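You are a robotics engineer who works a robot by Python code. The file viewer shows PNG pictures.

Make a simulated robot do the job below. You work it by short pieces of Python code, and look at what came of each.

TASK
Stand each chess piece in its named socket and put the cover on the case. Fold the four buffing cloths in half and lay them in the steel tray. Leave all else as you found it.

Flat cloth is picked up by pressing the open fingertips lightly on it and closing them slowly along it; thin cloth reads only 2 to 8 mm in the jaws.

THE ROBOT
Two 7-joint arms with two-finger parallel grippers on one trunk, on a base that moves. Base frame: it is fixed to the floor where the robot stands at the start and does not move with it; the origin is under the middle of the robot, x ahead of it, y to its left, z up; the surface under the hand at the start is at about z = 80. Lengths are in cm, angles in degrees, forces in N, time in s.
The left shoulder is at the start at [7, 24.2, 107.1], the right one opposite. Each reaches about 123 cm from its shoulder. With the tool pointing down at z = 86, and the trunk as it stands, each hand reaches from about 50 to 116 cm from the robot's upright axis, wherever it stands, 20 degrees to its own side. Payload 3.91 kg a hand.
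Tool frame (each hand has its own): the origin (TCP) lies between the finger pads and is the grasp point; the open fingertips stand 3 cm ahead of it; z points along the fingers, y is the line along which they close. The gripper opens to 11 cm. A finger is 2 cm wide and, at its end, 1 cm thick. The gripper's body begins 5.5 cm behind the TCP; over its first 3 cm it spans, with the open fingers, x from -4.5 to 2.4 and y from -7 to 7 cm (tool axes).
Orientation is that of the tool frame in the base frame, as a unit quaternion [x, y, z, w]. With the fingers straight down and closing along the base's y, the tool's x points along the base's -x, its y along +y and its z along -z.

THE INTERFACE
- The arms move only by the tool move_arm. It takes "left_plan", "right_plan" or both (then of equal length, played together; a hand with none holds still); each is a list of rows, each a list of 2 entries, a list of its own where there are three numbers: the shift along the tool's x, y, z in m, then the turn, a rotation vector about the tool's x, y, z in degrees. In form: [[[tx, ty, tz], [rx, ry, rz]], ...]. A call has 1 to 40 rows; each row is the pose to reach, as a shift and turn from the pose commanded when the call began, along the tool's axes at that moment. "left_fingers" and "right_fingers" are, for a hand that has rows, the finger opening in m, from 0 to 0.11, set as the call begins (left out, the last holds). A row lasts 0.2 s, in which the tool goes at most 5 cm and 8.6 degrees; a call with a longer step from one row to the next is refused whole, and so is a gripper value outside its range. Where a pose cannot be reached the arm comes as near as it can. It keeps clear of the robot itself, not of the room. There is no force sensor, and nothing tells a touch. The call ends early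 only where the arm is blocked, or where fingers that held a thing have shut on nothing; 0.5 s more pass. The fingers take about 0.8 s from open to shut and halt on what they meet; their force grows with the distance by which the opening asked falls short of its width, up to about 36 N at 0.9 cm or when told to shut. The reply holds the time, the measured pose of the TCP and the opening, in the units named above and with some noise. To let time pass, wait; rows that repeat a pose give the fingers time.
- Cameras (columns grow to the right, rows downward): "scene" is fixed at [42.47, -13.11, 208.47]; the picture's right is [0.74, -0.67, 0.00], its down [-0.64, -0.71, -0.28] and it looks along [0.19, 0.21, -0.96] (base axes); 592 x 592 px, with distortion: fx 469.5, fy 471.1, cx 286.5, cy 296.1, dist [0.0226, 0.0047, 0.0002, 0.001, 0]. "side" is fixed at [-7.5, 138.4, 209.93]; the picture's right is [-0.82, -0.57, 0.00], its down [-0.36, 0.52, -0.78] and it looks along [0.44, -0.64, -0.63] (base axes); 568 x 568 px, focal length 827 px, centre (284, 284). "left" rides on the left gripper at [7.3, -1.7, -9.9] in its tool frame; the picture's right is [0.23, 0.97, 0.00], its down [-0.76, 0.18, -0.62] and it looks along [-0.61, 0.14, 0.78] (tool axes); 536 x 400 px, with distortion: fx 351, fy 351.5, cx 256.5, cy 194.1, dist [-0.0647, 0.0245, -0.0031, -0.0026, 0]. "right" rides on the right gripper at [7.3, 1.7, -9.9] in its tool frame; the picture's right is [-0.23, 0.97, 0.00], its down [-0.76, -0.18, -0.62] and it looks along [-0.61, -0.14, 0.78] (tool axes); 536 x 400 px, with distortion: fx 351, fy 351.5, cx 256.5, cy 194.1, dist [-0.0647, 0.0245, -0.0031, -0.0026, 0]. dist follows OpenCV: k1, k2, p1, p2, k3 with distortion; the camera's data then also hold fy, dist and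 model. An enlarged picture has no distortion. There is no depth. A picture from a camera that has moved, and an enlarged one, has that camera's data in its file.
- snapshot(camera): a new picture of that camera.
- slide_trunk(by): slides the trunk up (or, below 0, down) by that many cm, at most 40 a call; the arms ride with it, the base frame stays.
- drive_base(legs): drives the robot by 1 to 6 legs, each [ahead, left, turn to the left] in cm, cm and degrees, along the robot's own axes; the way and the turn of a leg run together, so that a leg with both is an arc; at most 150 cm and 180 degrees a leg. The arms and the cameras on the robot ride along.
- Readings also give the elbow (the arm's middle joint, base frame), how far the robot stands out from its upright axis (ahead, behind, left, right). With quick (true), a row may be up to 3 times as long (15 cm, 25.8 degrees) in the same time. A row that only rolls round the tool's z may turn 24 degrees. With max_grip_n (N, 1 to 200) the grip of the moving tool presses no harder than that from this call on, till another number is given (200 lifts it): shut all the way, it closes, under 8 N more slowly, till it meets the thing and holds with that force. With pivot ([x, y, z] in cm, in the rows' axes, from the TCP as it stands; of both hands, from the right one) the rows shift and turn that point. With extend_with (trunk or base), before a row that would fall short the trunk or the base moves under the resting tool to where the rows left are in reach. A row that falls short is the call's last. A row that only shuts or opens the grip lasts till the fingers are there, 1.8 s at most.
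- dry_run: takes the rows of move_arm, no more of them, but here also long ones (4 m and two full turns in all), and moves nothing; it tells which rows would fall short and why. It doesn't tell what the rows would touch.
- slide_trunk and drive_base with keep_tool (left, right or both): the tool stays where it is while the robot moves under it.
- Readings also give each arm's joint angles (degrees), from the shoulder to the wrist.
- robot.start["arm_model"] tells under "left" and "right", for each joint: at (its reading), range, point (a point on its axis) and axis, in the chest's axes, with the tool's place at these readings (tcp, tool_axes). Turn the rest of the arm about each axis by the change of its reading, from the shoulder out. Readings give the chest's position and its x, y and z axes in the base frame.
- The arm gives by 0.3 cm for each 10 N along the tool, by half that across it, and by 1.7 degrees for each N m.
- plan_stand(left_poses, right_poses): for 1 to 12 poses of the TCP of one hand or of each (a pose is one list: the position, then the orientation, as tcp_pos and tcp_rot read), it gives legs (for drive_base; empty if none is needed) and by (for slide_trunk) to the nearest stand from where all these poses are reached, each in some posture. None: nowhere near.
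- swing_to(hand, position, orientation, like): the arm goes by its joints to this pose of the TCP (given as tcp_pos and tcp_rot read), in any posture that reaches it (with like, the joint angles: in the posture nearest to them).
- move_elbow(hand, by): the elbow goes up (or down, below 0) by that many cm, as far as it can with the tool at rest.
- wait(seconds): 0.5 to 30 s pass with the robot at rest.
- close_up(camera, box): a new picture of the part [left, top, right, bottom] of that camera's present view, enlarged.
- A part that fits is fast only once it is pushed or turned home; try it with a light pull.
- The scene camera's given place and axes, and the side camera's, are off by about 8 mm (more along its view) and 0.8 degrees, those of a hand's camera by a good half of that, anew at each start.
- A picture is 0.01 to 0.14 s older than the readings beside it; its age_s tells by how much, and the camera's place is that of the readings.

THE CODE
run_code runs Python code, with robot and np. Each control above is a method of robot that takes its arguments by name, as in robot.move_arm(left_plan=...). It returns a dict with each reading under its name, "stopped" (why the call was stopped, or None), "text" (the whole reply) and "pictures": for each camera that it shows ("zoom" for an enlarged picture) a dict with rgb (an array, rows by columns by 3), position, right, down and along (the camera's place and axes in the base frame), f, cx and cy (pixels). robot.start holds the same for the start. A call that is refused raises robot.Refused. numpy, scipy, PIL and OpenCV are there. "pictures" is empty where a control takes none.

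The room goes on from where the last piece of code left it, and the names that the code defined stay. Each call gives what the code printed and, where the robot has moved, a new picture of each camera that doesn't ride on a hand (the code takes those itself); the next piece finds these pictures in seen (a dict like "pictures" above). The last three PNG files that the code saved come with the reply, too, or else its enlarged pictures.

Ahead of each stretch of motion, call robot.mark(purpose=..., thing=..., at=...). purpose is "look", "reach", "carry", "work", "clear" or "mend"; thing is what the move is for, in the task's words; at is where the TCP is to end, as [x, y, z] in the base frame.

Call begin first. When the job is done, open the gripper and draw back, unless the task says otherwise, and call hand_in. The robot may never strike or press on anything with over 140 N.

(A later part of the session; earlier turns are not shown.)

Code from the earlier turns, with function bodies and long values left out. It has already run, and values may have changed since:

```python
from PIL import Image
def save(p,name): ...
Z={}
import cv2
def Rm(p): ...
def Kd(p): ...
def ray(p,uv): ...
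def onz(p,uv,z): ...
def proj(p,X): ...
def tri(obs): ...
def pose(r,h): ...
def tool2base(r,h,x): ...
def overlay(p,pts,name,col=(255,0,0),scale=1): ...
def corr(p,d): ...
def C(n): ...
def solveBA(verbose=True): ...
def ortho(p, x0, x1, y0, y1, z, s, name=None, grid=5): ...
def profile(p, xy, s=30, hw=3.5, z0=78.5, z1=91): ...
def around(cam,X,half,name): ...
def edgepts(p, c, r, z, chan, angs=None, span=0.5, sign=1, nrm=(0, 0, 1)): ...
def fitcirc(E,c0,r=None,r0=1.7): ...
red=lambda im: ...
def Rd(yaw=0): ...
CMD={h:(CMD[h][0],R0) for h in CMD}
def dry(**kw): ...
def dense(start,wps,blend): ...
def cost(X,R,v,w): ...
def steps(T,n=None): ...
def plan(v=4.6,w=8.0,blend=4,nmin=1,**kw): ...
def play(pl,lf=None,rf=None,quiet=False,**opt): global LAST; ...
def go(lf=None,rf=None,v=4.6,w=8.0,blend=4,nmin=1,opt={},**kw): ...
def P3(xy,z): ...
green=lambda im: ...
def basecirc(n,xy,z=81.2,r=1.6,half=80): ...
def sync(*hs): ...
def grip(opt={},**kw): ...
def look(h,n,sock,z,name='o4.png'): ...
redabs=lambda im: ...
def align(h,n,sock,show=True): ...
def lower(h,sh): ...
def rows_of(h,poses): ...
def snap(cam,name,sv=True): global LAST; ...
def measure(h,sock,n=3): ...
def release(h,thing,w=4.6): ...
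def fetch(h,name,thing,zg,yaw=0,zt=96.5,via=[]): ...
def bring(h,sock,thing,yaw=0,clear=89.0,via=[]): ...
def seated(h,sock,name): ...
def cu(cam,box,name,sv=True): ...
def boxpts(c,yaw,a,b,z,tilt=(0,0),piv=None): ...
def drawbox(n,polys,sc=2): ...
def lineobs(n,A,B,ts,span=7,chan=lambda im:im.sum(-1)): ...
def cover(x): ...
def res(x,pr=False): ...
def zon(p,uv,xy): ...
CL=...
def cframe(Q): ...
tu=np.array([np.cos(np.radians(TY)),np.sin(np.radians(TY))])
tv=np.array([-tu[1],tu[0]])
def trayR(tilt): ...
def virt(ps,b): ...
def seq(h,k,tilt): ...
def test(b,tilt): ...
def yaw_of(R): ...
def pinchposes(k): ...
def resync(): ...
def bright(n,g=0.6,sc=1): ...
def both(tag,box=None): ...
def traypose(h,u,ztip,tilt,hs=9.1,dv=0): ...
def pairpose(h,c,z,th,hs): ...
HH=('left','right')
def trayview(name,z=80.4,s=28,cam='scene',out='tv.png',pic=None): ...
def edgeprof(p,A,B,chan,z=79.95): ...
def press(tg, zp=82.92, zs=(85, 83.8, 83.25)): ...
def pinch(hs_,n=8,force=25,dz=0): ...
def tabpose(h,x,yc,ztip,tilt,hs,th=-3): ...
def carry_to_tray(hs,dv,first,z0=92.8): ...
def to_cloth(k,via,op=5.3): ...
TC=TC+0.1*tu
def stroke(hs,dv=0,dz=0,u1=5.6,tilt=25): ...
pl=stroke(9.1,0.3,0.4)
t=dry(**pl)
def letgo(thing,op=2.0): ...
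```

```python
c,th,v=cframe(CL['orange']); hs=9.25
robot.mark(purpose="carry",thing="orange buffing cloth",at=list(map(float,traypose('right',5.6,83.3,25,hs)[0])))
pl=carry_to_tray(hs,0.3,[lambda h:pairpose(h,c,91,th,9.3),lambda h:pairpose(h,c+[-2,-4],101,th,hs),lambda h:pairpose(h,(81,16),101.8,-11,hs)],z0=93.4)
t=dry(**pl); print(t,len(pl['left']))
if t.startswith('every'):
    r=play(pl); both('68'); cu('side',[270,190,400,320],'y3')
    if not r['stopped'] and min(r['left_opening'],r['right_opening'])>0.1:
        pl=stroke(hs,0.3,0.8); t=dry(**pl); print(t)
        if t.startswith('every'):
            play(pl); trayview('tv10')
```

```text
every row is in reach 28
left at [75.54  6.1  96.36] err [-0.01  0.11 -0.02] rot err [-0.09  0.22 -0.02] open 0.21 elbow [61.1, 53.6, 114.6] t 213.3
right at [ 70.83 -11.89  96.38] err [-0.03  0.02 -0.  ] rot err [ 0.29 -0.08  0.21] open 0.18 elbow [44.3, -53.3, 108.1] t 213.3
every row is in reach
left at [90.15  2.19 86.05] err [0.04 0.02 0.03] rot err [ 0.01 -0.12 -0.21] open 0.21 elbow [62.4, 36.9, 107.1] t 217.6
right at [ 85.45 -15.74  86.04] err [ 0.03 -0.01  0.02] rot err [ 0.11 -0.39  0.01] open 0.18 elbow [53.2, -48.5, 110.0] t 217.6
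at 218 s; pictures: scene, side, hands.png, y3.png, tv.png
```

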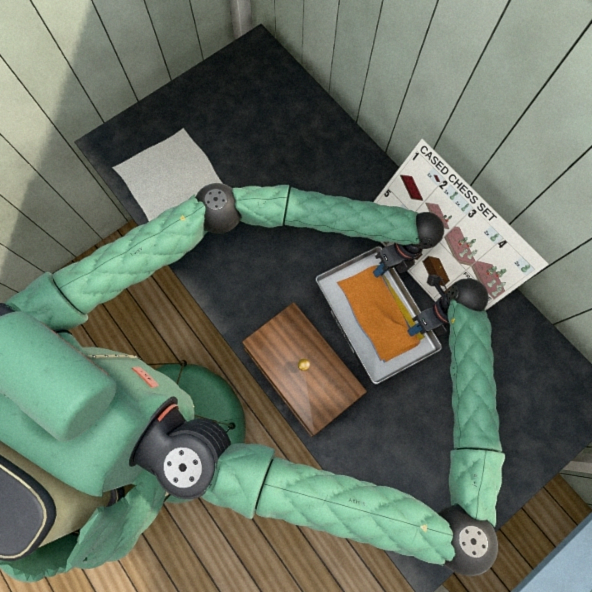

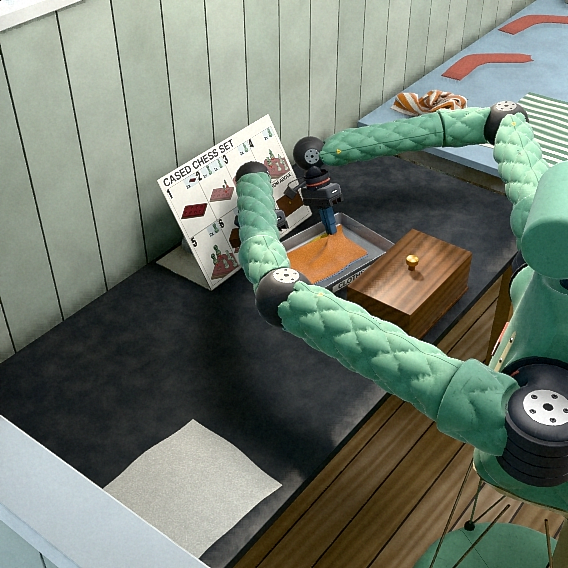

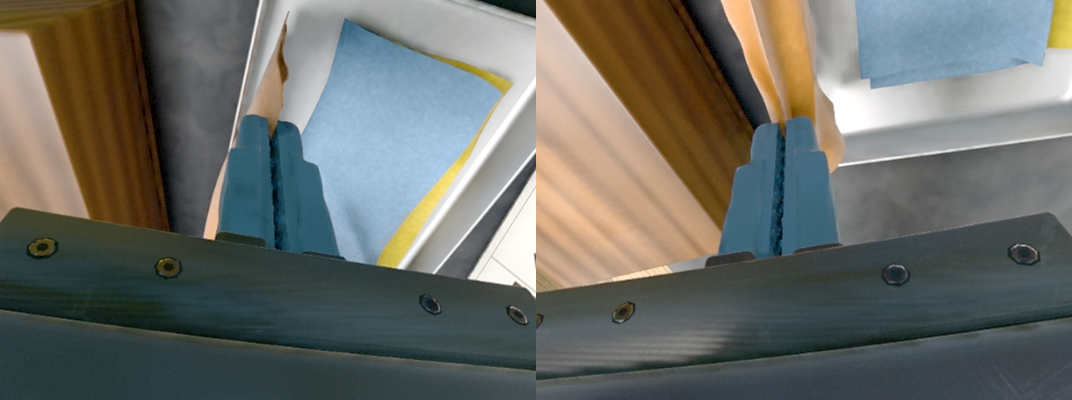

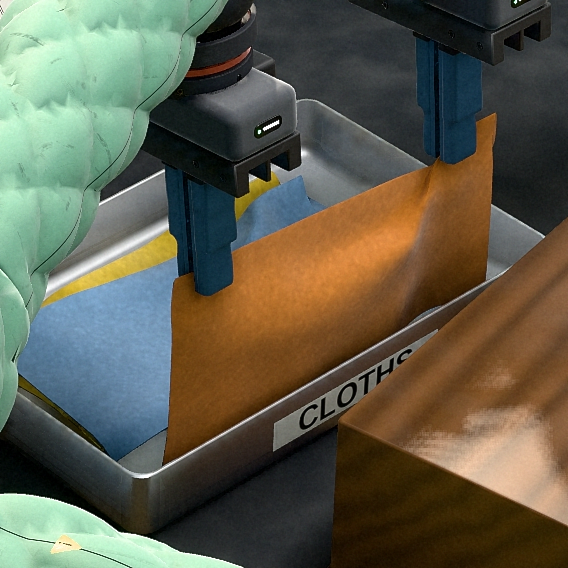

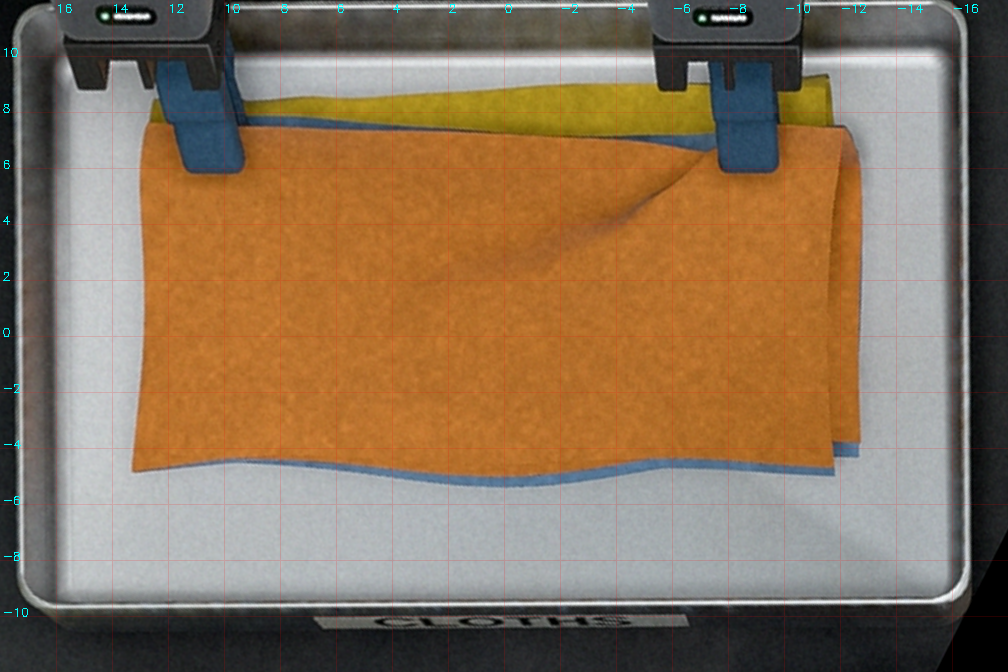

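```python
if letgo("orange buffing cloth"):
    r=to_cloth('grey',[lambda h:pairpose(h,(78,28),97,-10,9.35)])
    trayview('tv11'); cu('side',[245,205,400,320],'y3'); both('69')
```

```text
left at [90.12  2.22 86.02] err [0.01 0.05 0.  ] rot err [ 0.03  0.04 -0.2 ] open 2.0 elbow [62.4, 36.9, 107.1] t 219.0
right at [ 85.5  -15.73  86.04] err [ 0.08 -0.    0.02] rot err [ 0.2  -0.32 -0.  ] open 2.0 elbow [53.2, -48.5, 110.0] t 219.0
every row is in reach
left at [88.72  4.62 95.37] err [-0.01  0.02  0.09] rot err [ 0.02 -0.12 -0.19] open 2.0 elbow [62.2, 46.5, 114.1] t 220.5
right at [ 84.1  -13.35  95.26] err [ 0.06 -0.06 -0.02] rot err [-0.13 -0.1  -0.02] open 2.0 elbow [50.8, -49.9, 110.8] t 220.5
every row is in reach 24 18.5
left at [65.73 77.09 83.11] err [-0.01  0.23  0.21] rot err [ 0.08 -0.09 -0.24] open 5.3 elbow [19.2, 96.1, 107.5] t 225.5
right at [63.15 58.49 83.12] err [-0.21  0.18  0.22] rot err [ 0.08 -0.09  0.01] open 5.28 elbow [75.0, 11.3, 116.2] t 225.5
at 225 s; pictures: scene, side, tv.png, y3.png, hands.png
```

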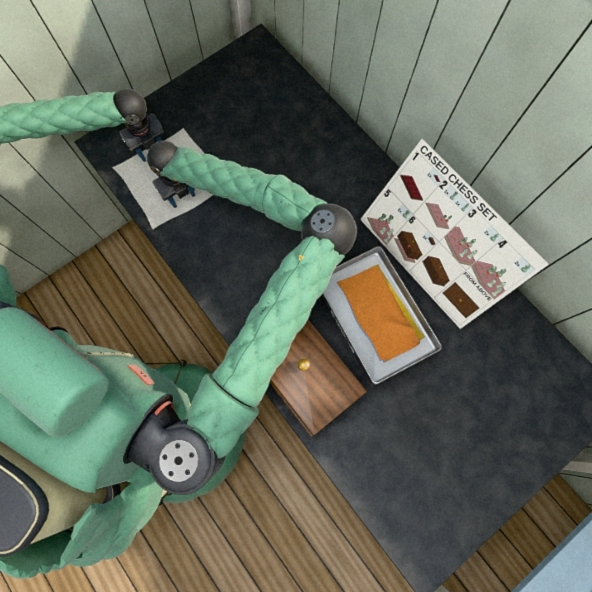

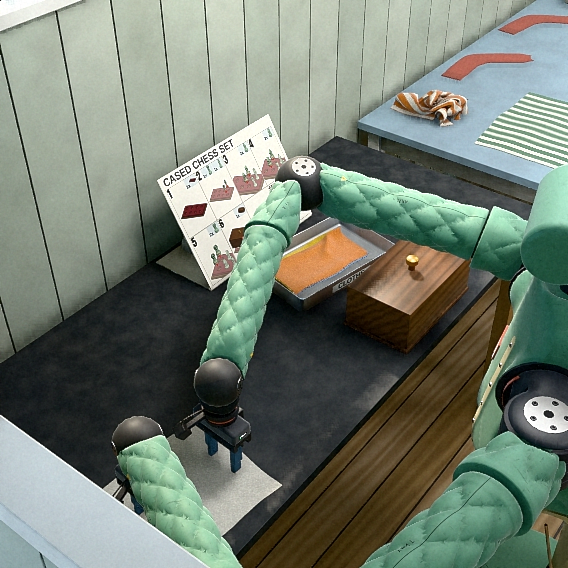

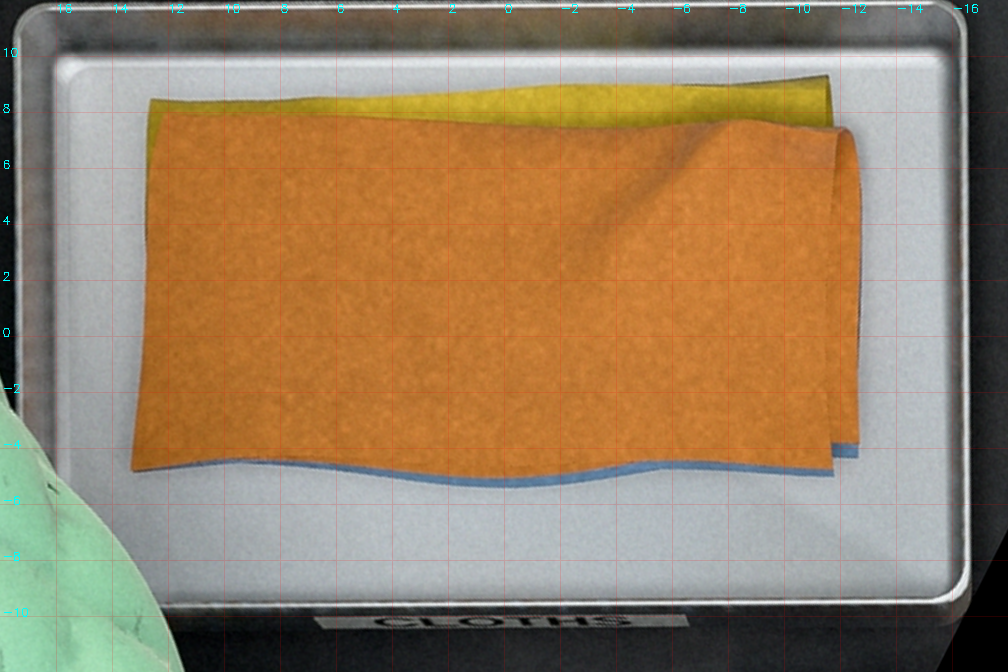

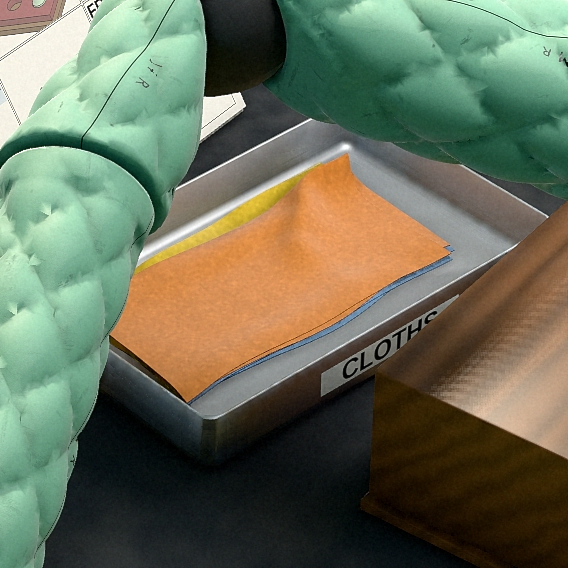

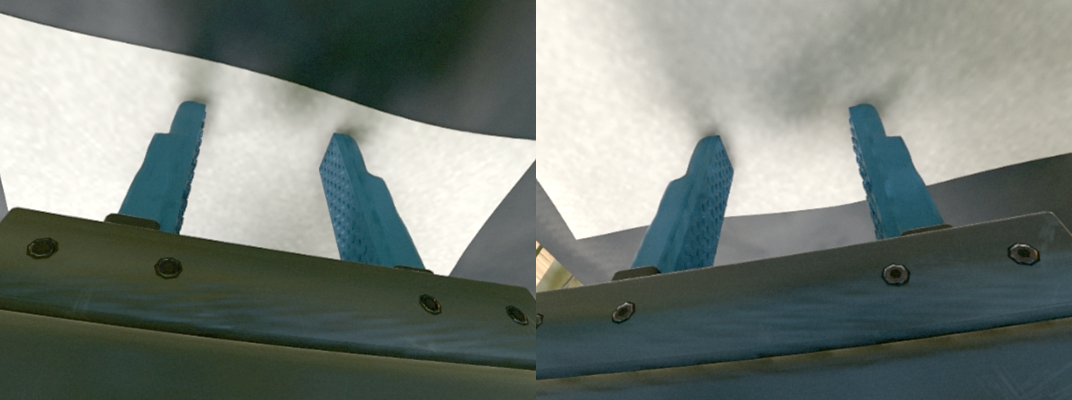

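```python
def tray2px(n,u,v,z=80.4): return proj(C(n),np.r_[TC+u*tu+v*tv,z])
def intray(X): return np.array([(X[:2]-TC)@tu,(X[:2]-TC)@tv,X[2]])
for (u,v),uv in(((7.45,-12.1),(348,153)),((7.7,-8.2),(304,176)),((-4.7,-11.7),(447,257)),((-4.8,13.25),(188,401))):
    X,e=tri([(C('tv11'),tray2px('tv11',u,v)),(C('y3'),uv)]); print(intray(X),e)
robot.mark(purpose="work",thing="grey buffing cloth",at=list(map(float,CMD['right'][0])))
grip(left=3.0,right=3.0,opt=dict(max_grip_n=25))
grip(left=0,right=0,opt=dict(max_grip_n=25))
both('70')
```

```text
[  6.36 -12.26  83.48] [0.06 0.06]
[ 6.82 -8.39 82.98] [0.01 0.01]
[ -4.68 -11.68  80.48] [0.05 0.05]
[-4.92 13.13 80.94] [0.01 0.01]
left at [65.85 77.11 83.13] err [0.11 0.25 0.23] rot err [ 0.08 -0.09 -0.07] open 2.94 elbow [19.2, 96.0, 107.4] t 227.3
right at [63.25 58.52 83.12] err [-0.11  0.21  0.22] rot err [-0.24  0.1   0.01] open 2.94 elbow [75.0, 11.3, 116.2] t 227.3
STOPPED stopped in row 1 (left hand): the held thing left the tool; the commanded pose is now the measured one clock: 227.3
left_tcp_pos: [65.85, 77.11, 83.13]
left_tcp_rot: [0.751, 0.66, 0.001, 0.0]
left_opening: 2.94
left_joint angles: [91.5, 64.5, -96.4, 110.0, 88.3, -84.8, -69.9]
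left_elbow: [19.2, 96.0, 107.4]
right_tcp_pos: [63.25, 58.52, 83.12]
right_tcp_rot: [0.751, 0.661, -0.002, 0.001]
right_opening: 2.94
right_joint angles: [100.7, 6.1, -105.8, 100.1, -82.1, 73.9, 26.9]
right_elbow: [75.0, 11.3, 116.2]
left joints allow a turn about the tool's z of: [100.0, -240.0]
right joints allow a turn about the tool's z of: [150.0, -190.0]
trunk travel left (down, up): [-51.7, 42.3]
robot x, y, heading: [9.86, 17.71, 18.1]
stands out: [78.0, 27.0, 80.0, 34.0]
chest position: [10.22, 18.4, 107.06]
chest axes: [[0.9506, 0.3102, -0.0094], [-0.3103, 0.9506, -0.004], [0.0076, 0.0067, 0.9999]]
stopped in row 1 (left hand): the held thing left the tool; the commanded pose is now the measured one
left at [65.84 77.1  83.14] err [0.1  0.24 0.24] rot err [-0.18 -0.31  0.01] open 0.21 elbow [19.1, 96.1, 107.4] t 229.0
right at [63.22 58.54 83.13] err [-0.14  0.23  0.23] rot err [-0.4   0.11 -0.07] open 0.21 elbow [75.0, 11.4, 116.2] t 229.0
at 229 s; pictures: scene, side, hands.png
```

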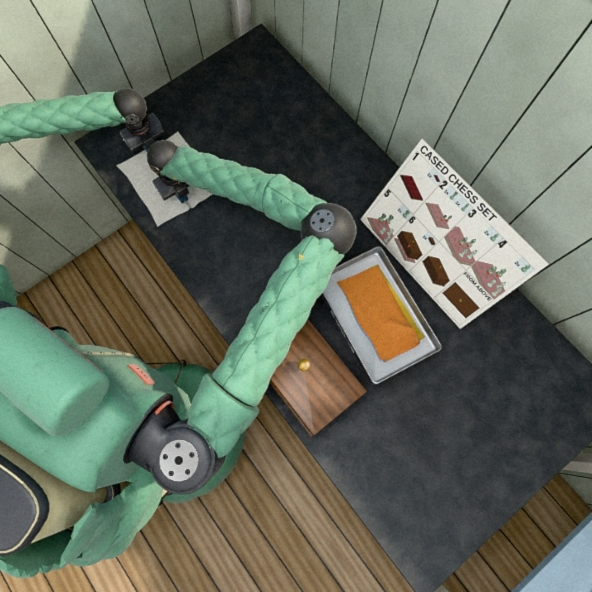

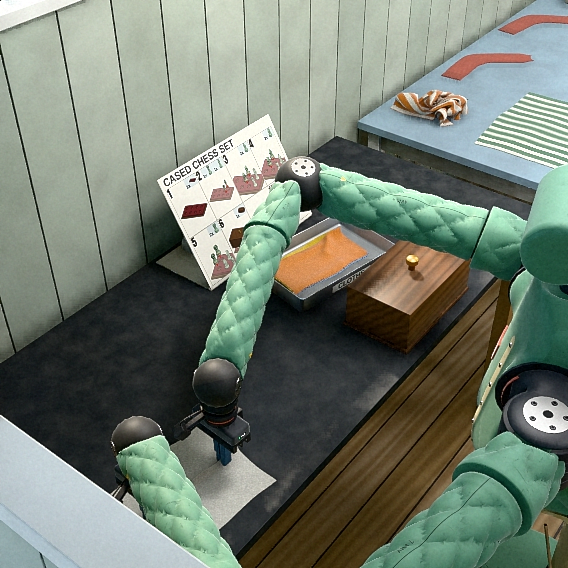

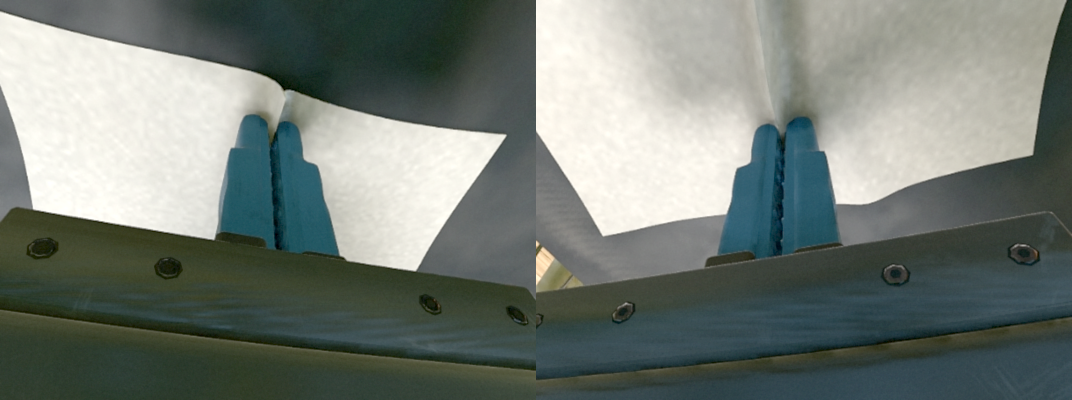

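```python
resync()
c,th,v=cframe(CL['grey']); c=c+[0,0.2]; hs=9.25
robot.mark(purpose="carry",thing="grey buffing cloth",at=list(map(float,traypose('right',5.6,83.6,25,hs)[0])))
pl=carry_to_tray(hs,0.3,[lambda h:pairpose(h,c,91,th,9.3),lambda h:pairpose(h,c+[2,-4],101,th,hs),lambda h:pairpose(h,(77,26),101.8,-10,hs)],z0=93.4)
t=dry(**pl); print(t,len(pl['left']),[(round(p[0]),round(p[1])) for p,_ in pl['right']])
if t.startswith('every'):
    r=play(pl); both('71'); cu('side',[270,190,400,320],'y3')
    if not r['stopped'] and min(r['left_opening'],r['right_opening'])>0.1:
        pl=stroke(hs,0.3,1.1); t=dry(**pl); print(t)
        if t.startswith('every'):
            play(pl); trayview('tv12')
```

```text
every row is in reach 29 [(63, 59), (63, 59), (64, 58), (64, 57), (65, 56), (65, 54), (66, 51), (67, 48), (68, 45), (69, 42), (70, 39), (70, 36), (71, 32), (72, 29), (73, 26), (74, 23), (74, 20), (75, 16), (75, 13), (75, 10), (74, 7), (74, 3), (74, 0), (74, -3), (73, -6), (73, -10), (72, -12), (71, -12), (71, -12)]
left at [75.62  5.87 96.14] err [ 0.07 -0.12 -0.24] rot err [ 0.1  -0.21  0.13] open 0.21 elbow [61.0, 53.3, 116.1] t 236.0
right at [ 70.92 -12.01  96.4 ] err [ 0.06 -0.1   0.02] rot err [-0.36  0.01  0.16] open 0.21 elbow [44.4, -53.2, 108.2] t 236.0
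every row is in reach
left at [90.15  1.91 86.18] err [ 0.04 -0.26 -0.14] rot err [ 0.24 -0.01  0.01] open 0.21 elbow [62.3, 36.4, 107.5] t 240.1
right at [ 85.46 -15.92  86.29] err [ 0.04 -0.19 -0.03] rot err [-0.11 -0.11 -0.02] open 0.21 elbow [53.1, -48.6, 109.7] t 240.1
at 240 s; pictures: scene, side, hands.png, y3.png, tv.png
```

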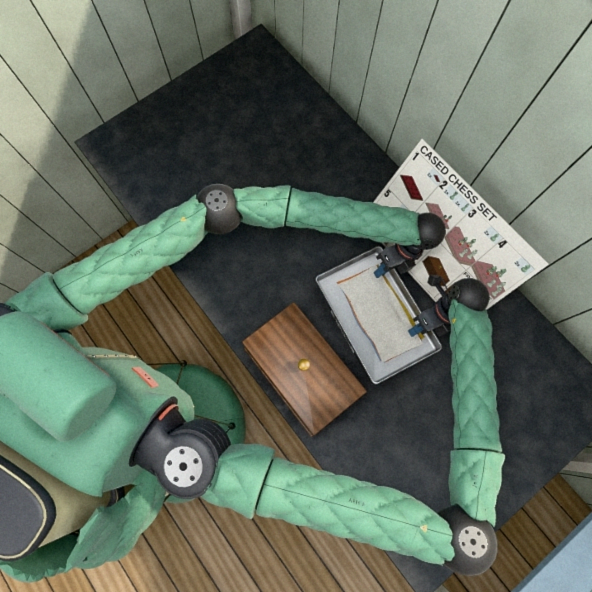

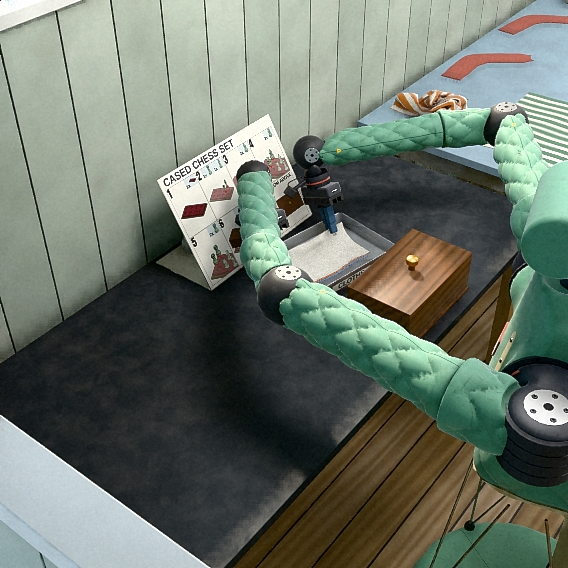

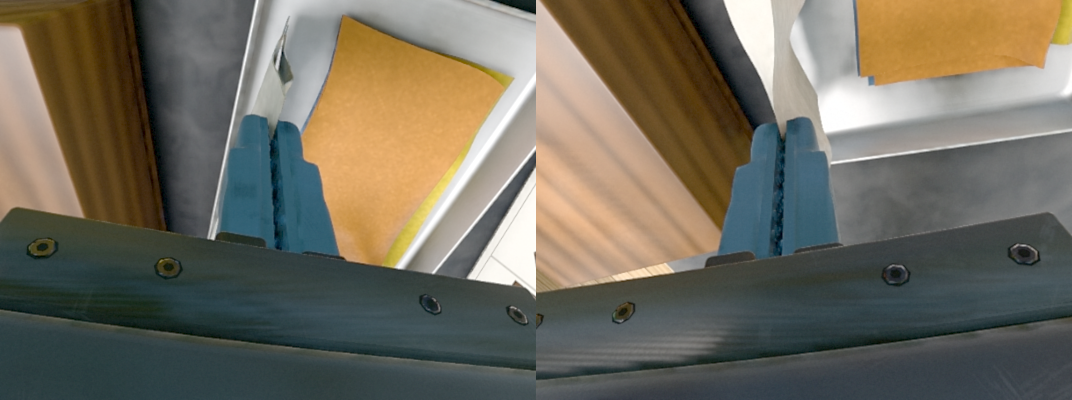

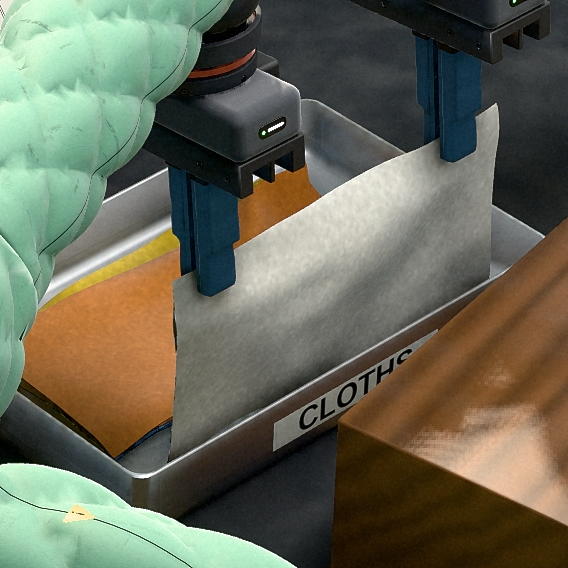

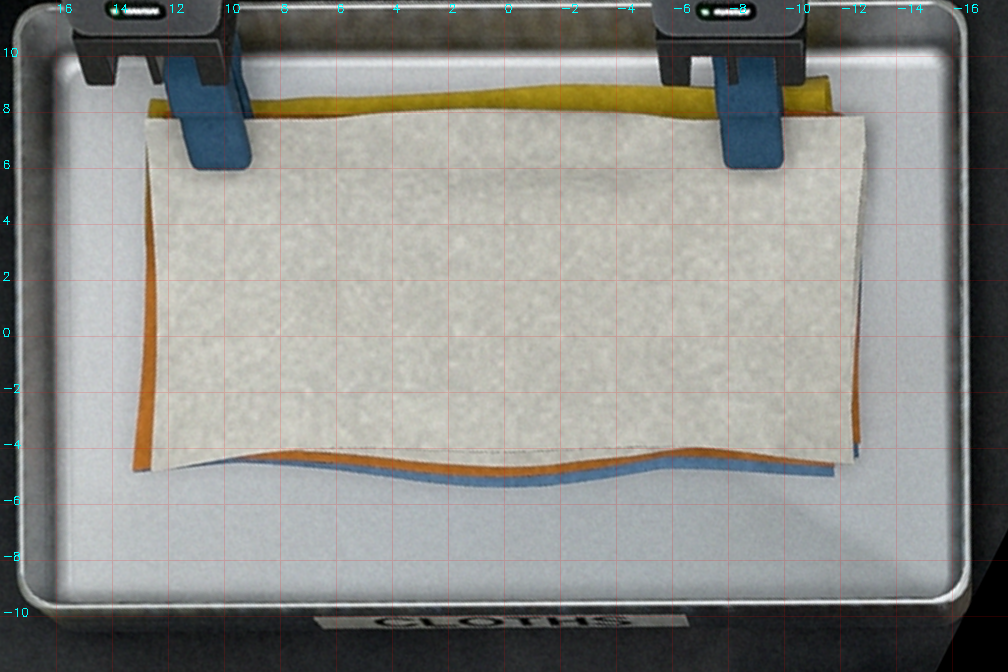

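```python
if letgo("grey buffing cloth"):
    trayview('tv13'); cu('side',[290,205,390,305],'y3'); both('72')
```

```text
left at [90.18  1.97 86.11] err [ 0.07 -0.2  -0.21] rot err [ 0.26  0.18 -0.01] open 2.0 elbow [62.3, 36.4, 107.4] t 240.6
right at [ 85.51 -15.92  86.3 ] err [ 0.09 -0.19 -0.02] rot err [-0.02 -0.04 -0.03] open 2.0 elbow [53.2, -48.6, 109.7] t 240.6
every row is in reach
left at [88.76  4.34 95.39] err [ 0.03 -0.26 -0.19] rot err [ 0.21  0.02 -0.03] open 2.0 elbow [62.0, 46.0, 115.3] t 242.7
right at [ 84.06 -13.4   95.6 ] err [ 0.02 -0.11  0.02] rot err [ 0.15  0.28 -0.12] open 2.0 elbow [50.8, -49.9, 110.8] t 242.7
at 243 s; pictures: scene, side, tv.png, y3.png, hands.png
```

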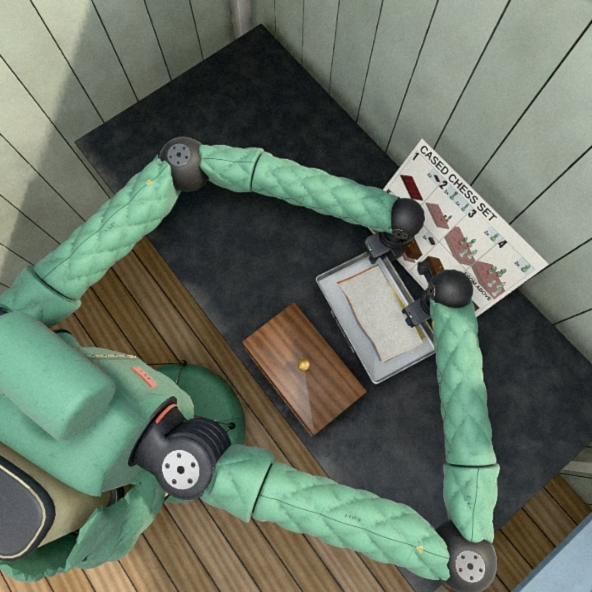

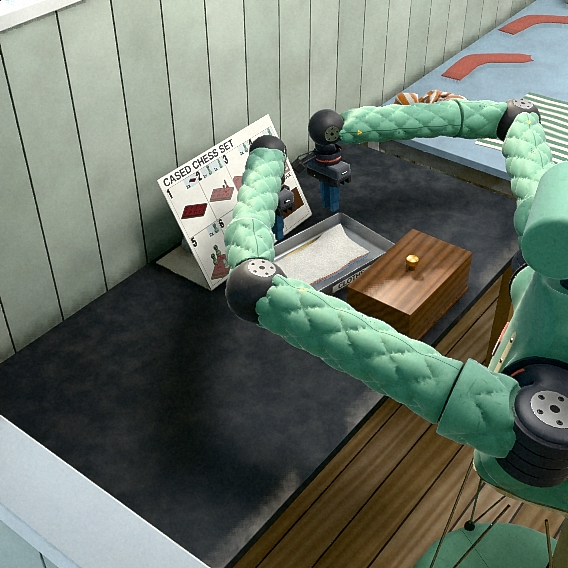

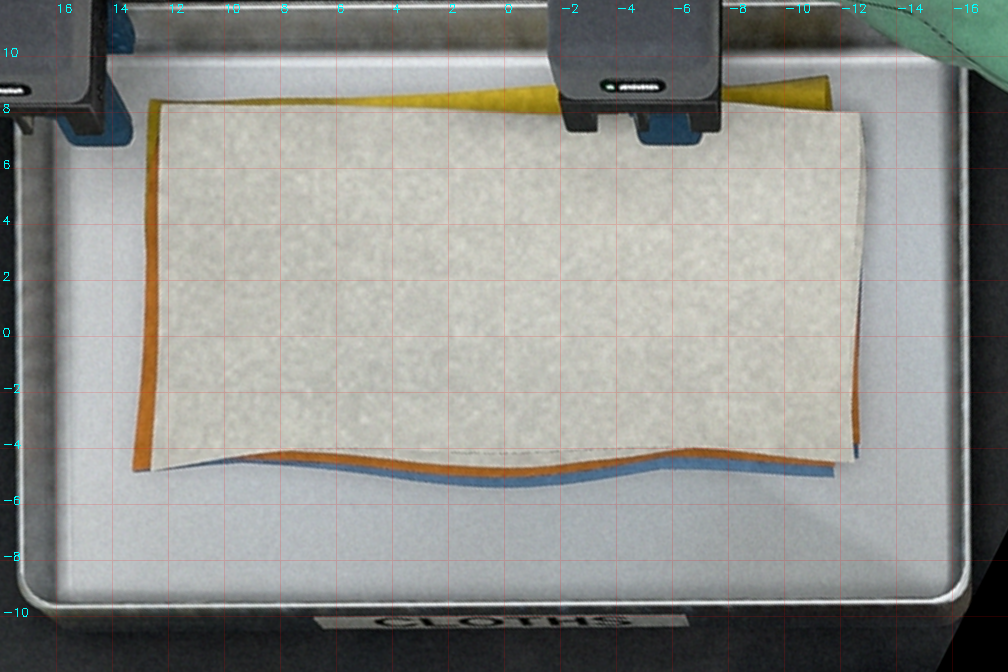

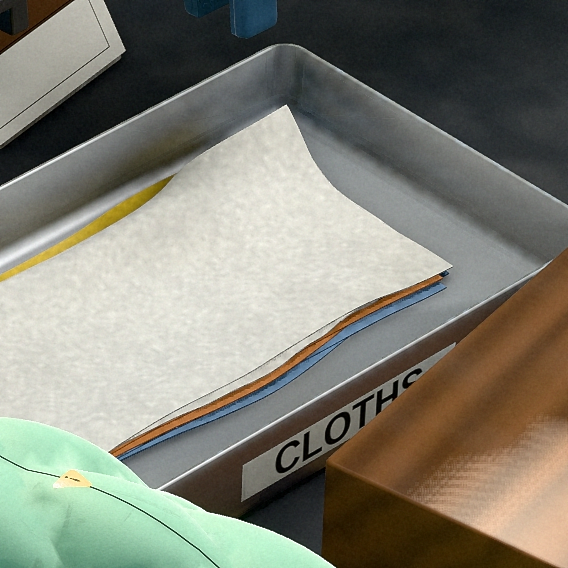

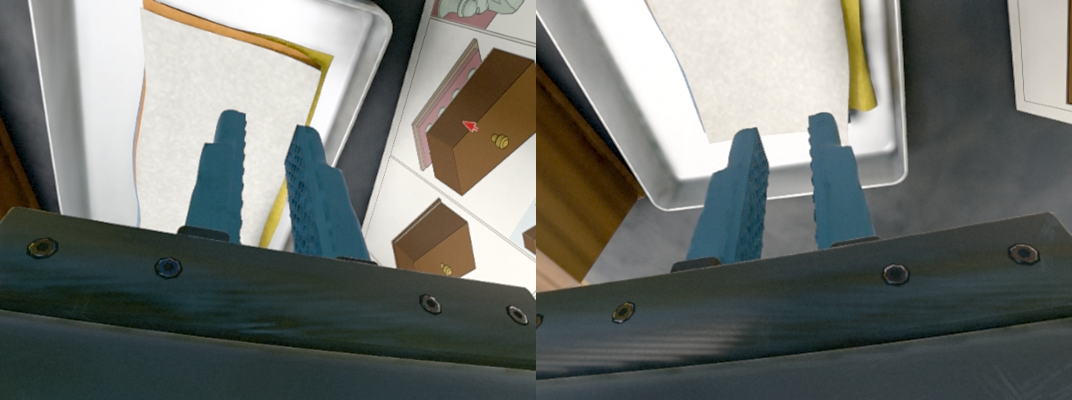

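```python
X,e=tri([(C('tv13'),tray2px('tv13',8.0,-12.65)),(C('y3'),(287,105))]); print(intray(X),e)
X,e=tri([(C('tv13'),tray2px('tv13',-4.5,-12.45)),(C('y3'),(452,267))]); print(intray(X),e)
cu('scene',[385,320,440,375],'y4'); cu('right',[230,40,380,180],'R73')
```

```text
[  6.71 -12.8   84.09] [0.03 0.03]
[ -4.69 -12.49  81.13] [0.02 0.02]
at 243 s; pictures: y4.png, R73.png
```

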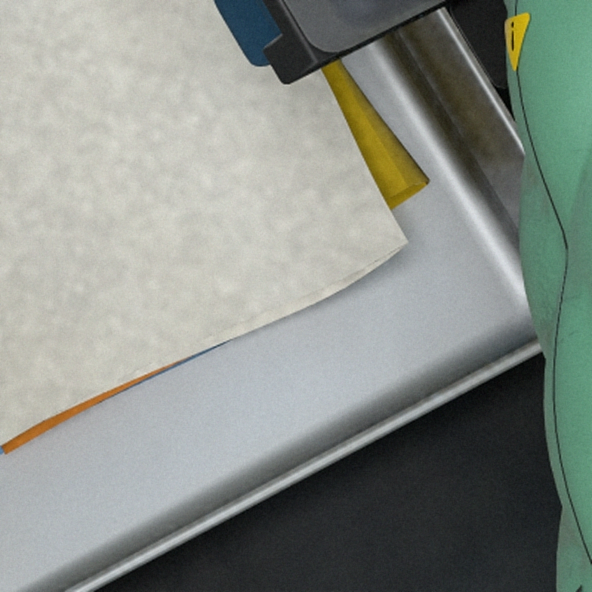

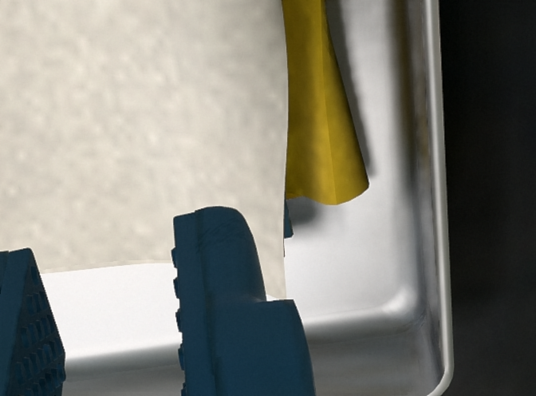

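```python
robot.mark(purpose="clear",thing="hands clear of the tray and case",at=[76,-27,108])
sync(*HH)
pl=plan(left=[(np.array([84,10,104]),Rd(-100)),(np.array([73,30,108]),Rd(-92))],right=[(np.array([81,-17,104]),Rd(-102)),(np.array([76,-27,108]),Rd(-100))],blend=5,v=4)
t=dry(**pl); print(t)
if t.startswith('every'):
    play(pl,11,11)
    cu('scene',[230,130,560,460],'f1'); cu('side',[140,100,490,370],'f2')
    snap('scene','sc9',False)
    a=Z['sc0']['rgb'][130:335,355:555]; b=Z['sc9']['rgb'][130:335,355:555]
    Image.fromarray(cv2.resize(np.hstack([a,b]),None,fx=2.5,fy=2.5,interpolation=cv2.INTER_CUBIC)).save('cmp.png')
```

```text
every row is in reach
left at [ 72.97  29.97 108.03] err [-0.03 -0.03  0.03] rot err [ 0.16 -0.33 -0.27] open 11.0 elbow [49.4, 74.7, 123.1] t 245.3
right at [ 76.06 -27.08 107.95] err [ 0.06 -0.08 -0.05] rot err [ 0.18  0.15 -0.3 ] open 10.97 elbow [39.6, -55.0, 106.2] t 245.3
at 245 s; pictures: scene, side, f1.png, f2.png, cmp.png
```

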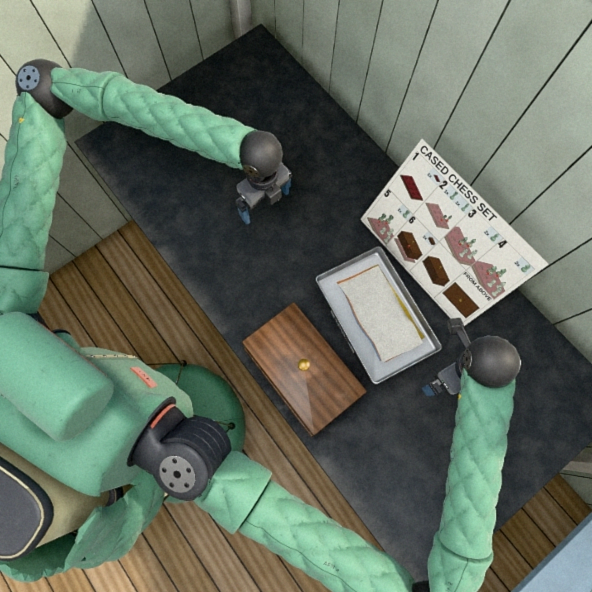

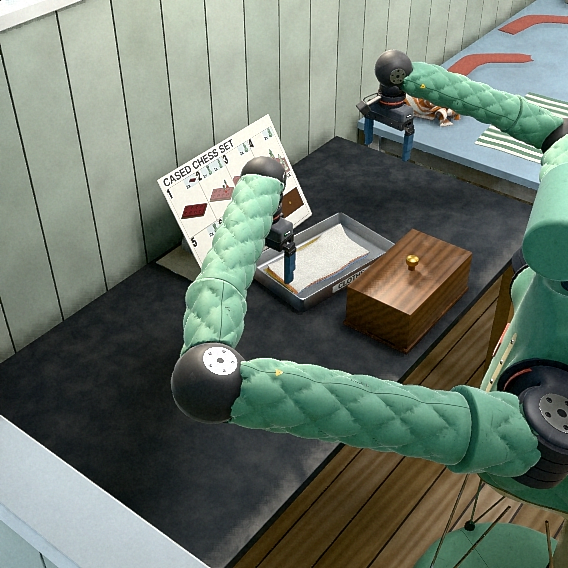

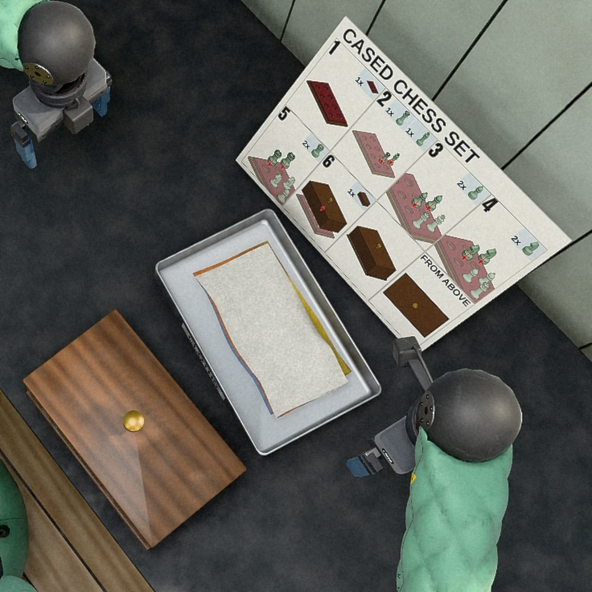

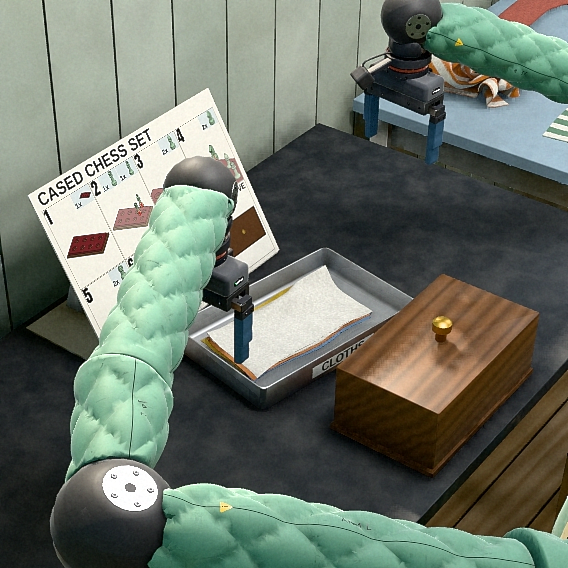

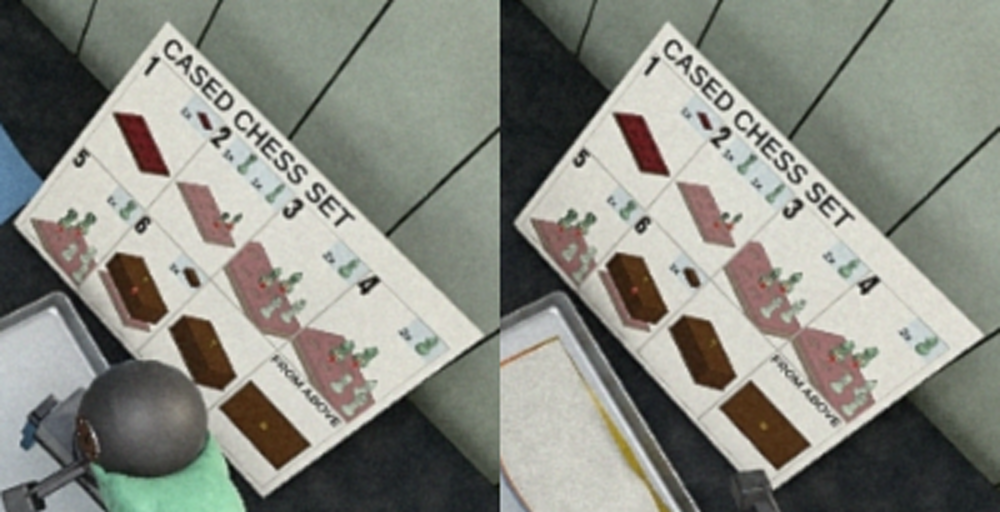

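Request:
hand_in()

```text
Handed in.
```

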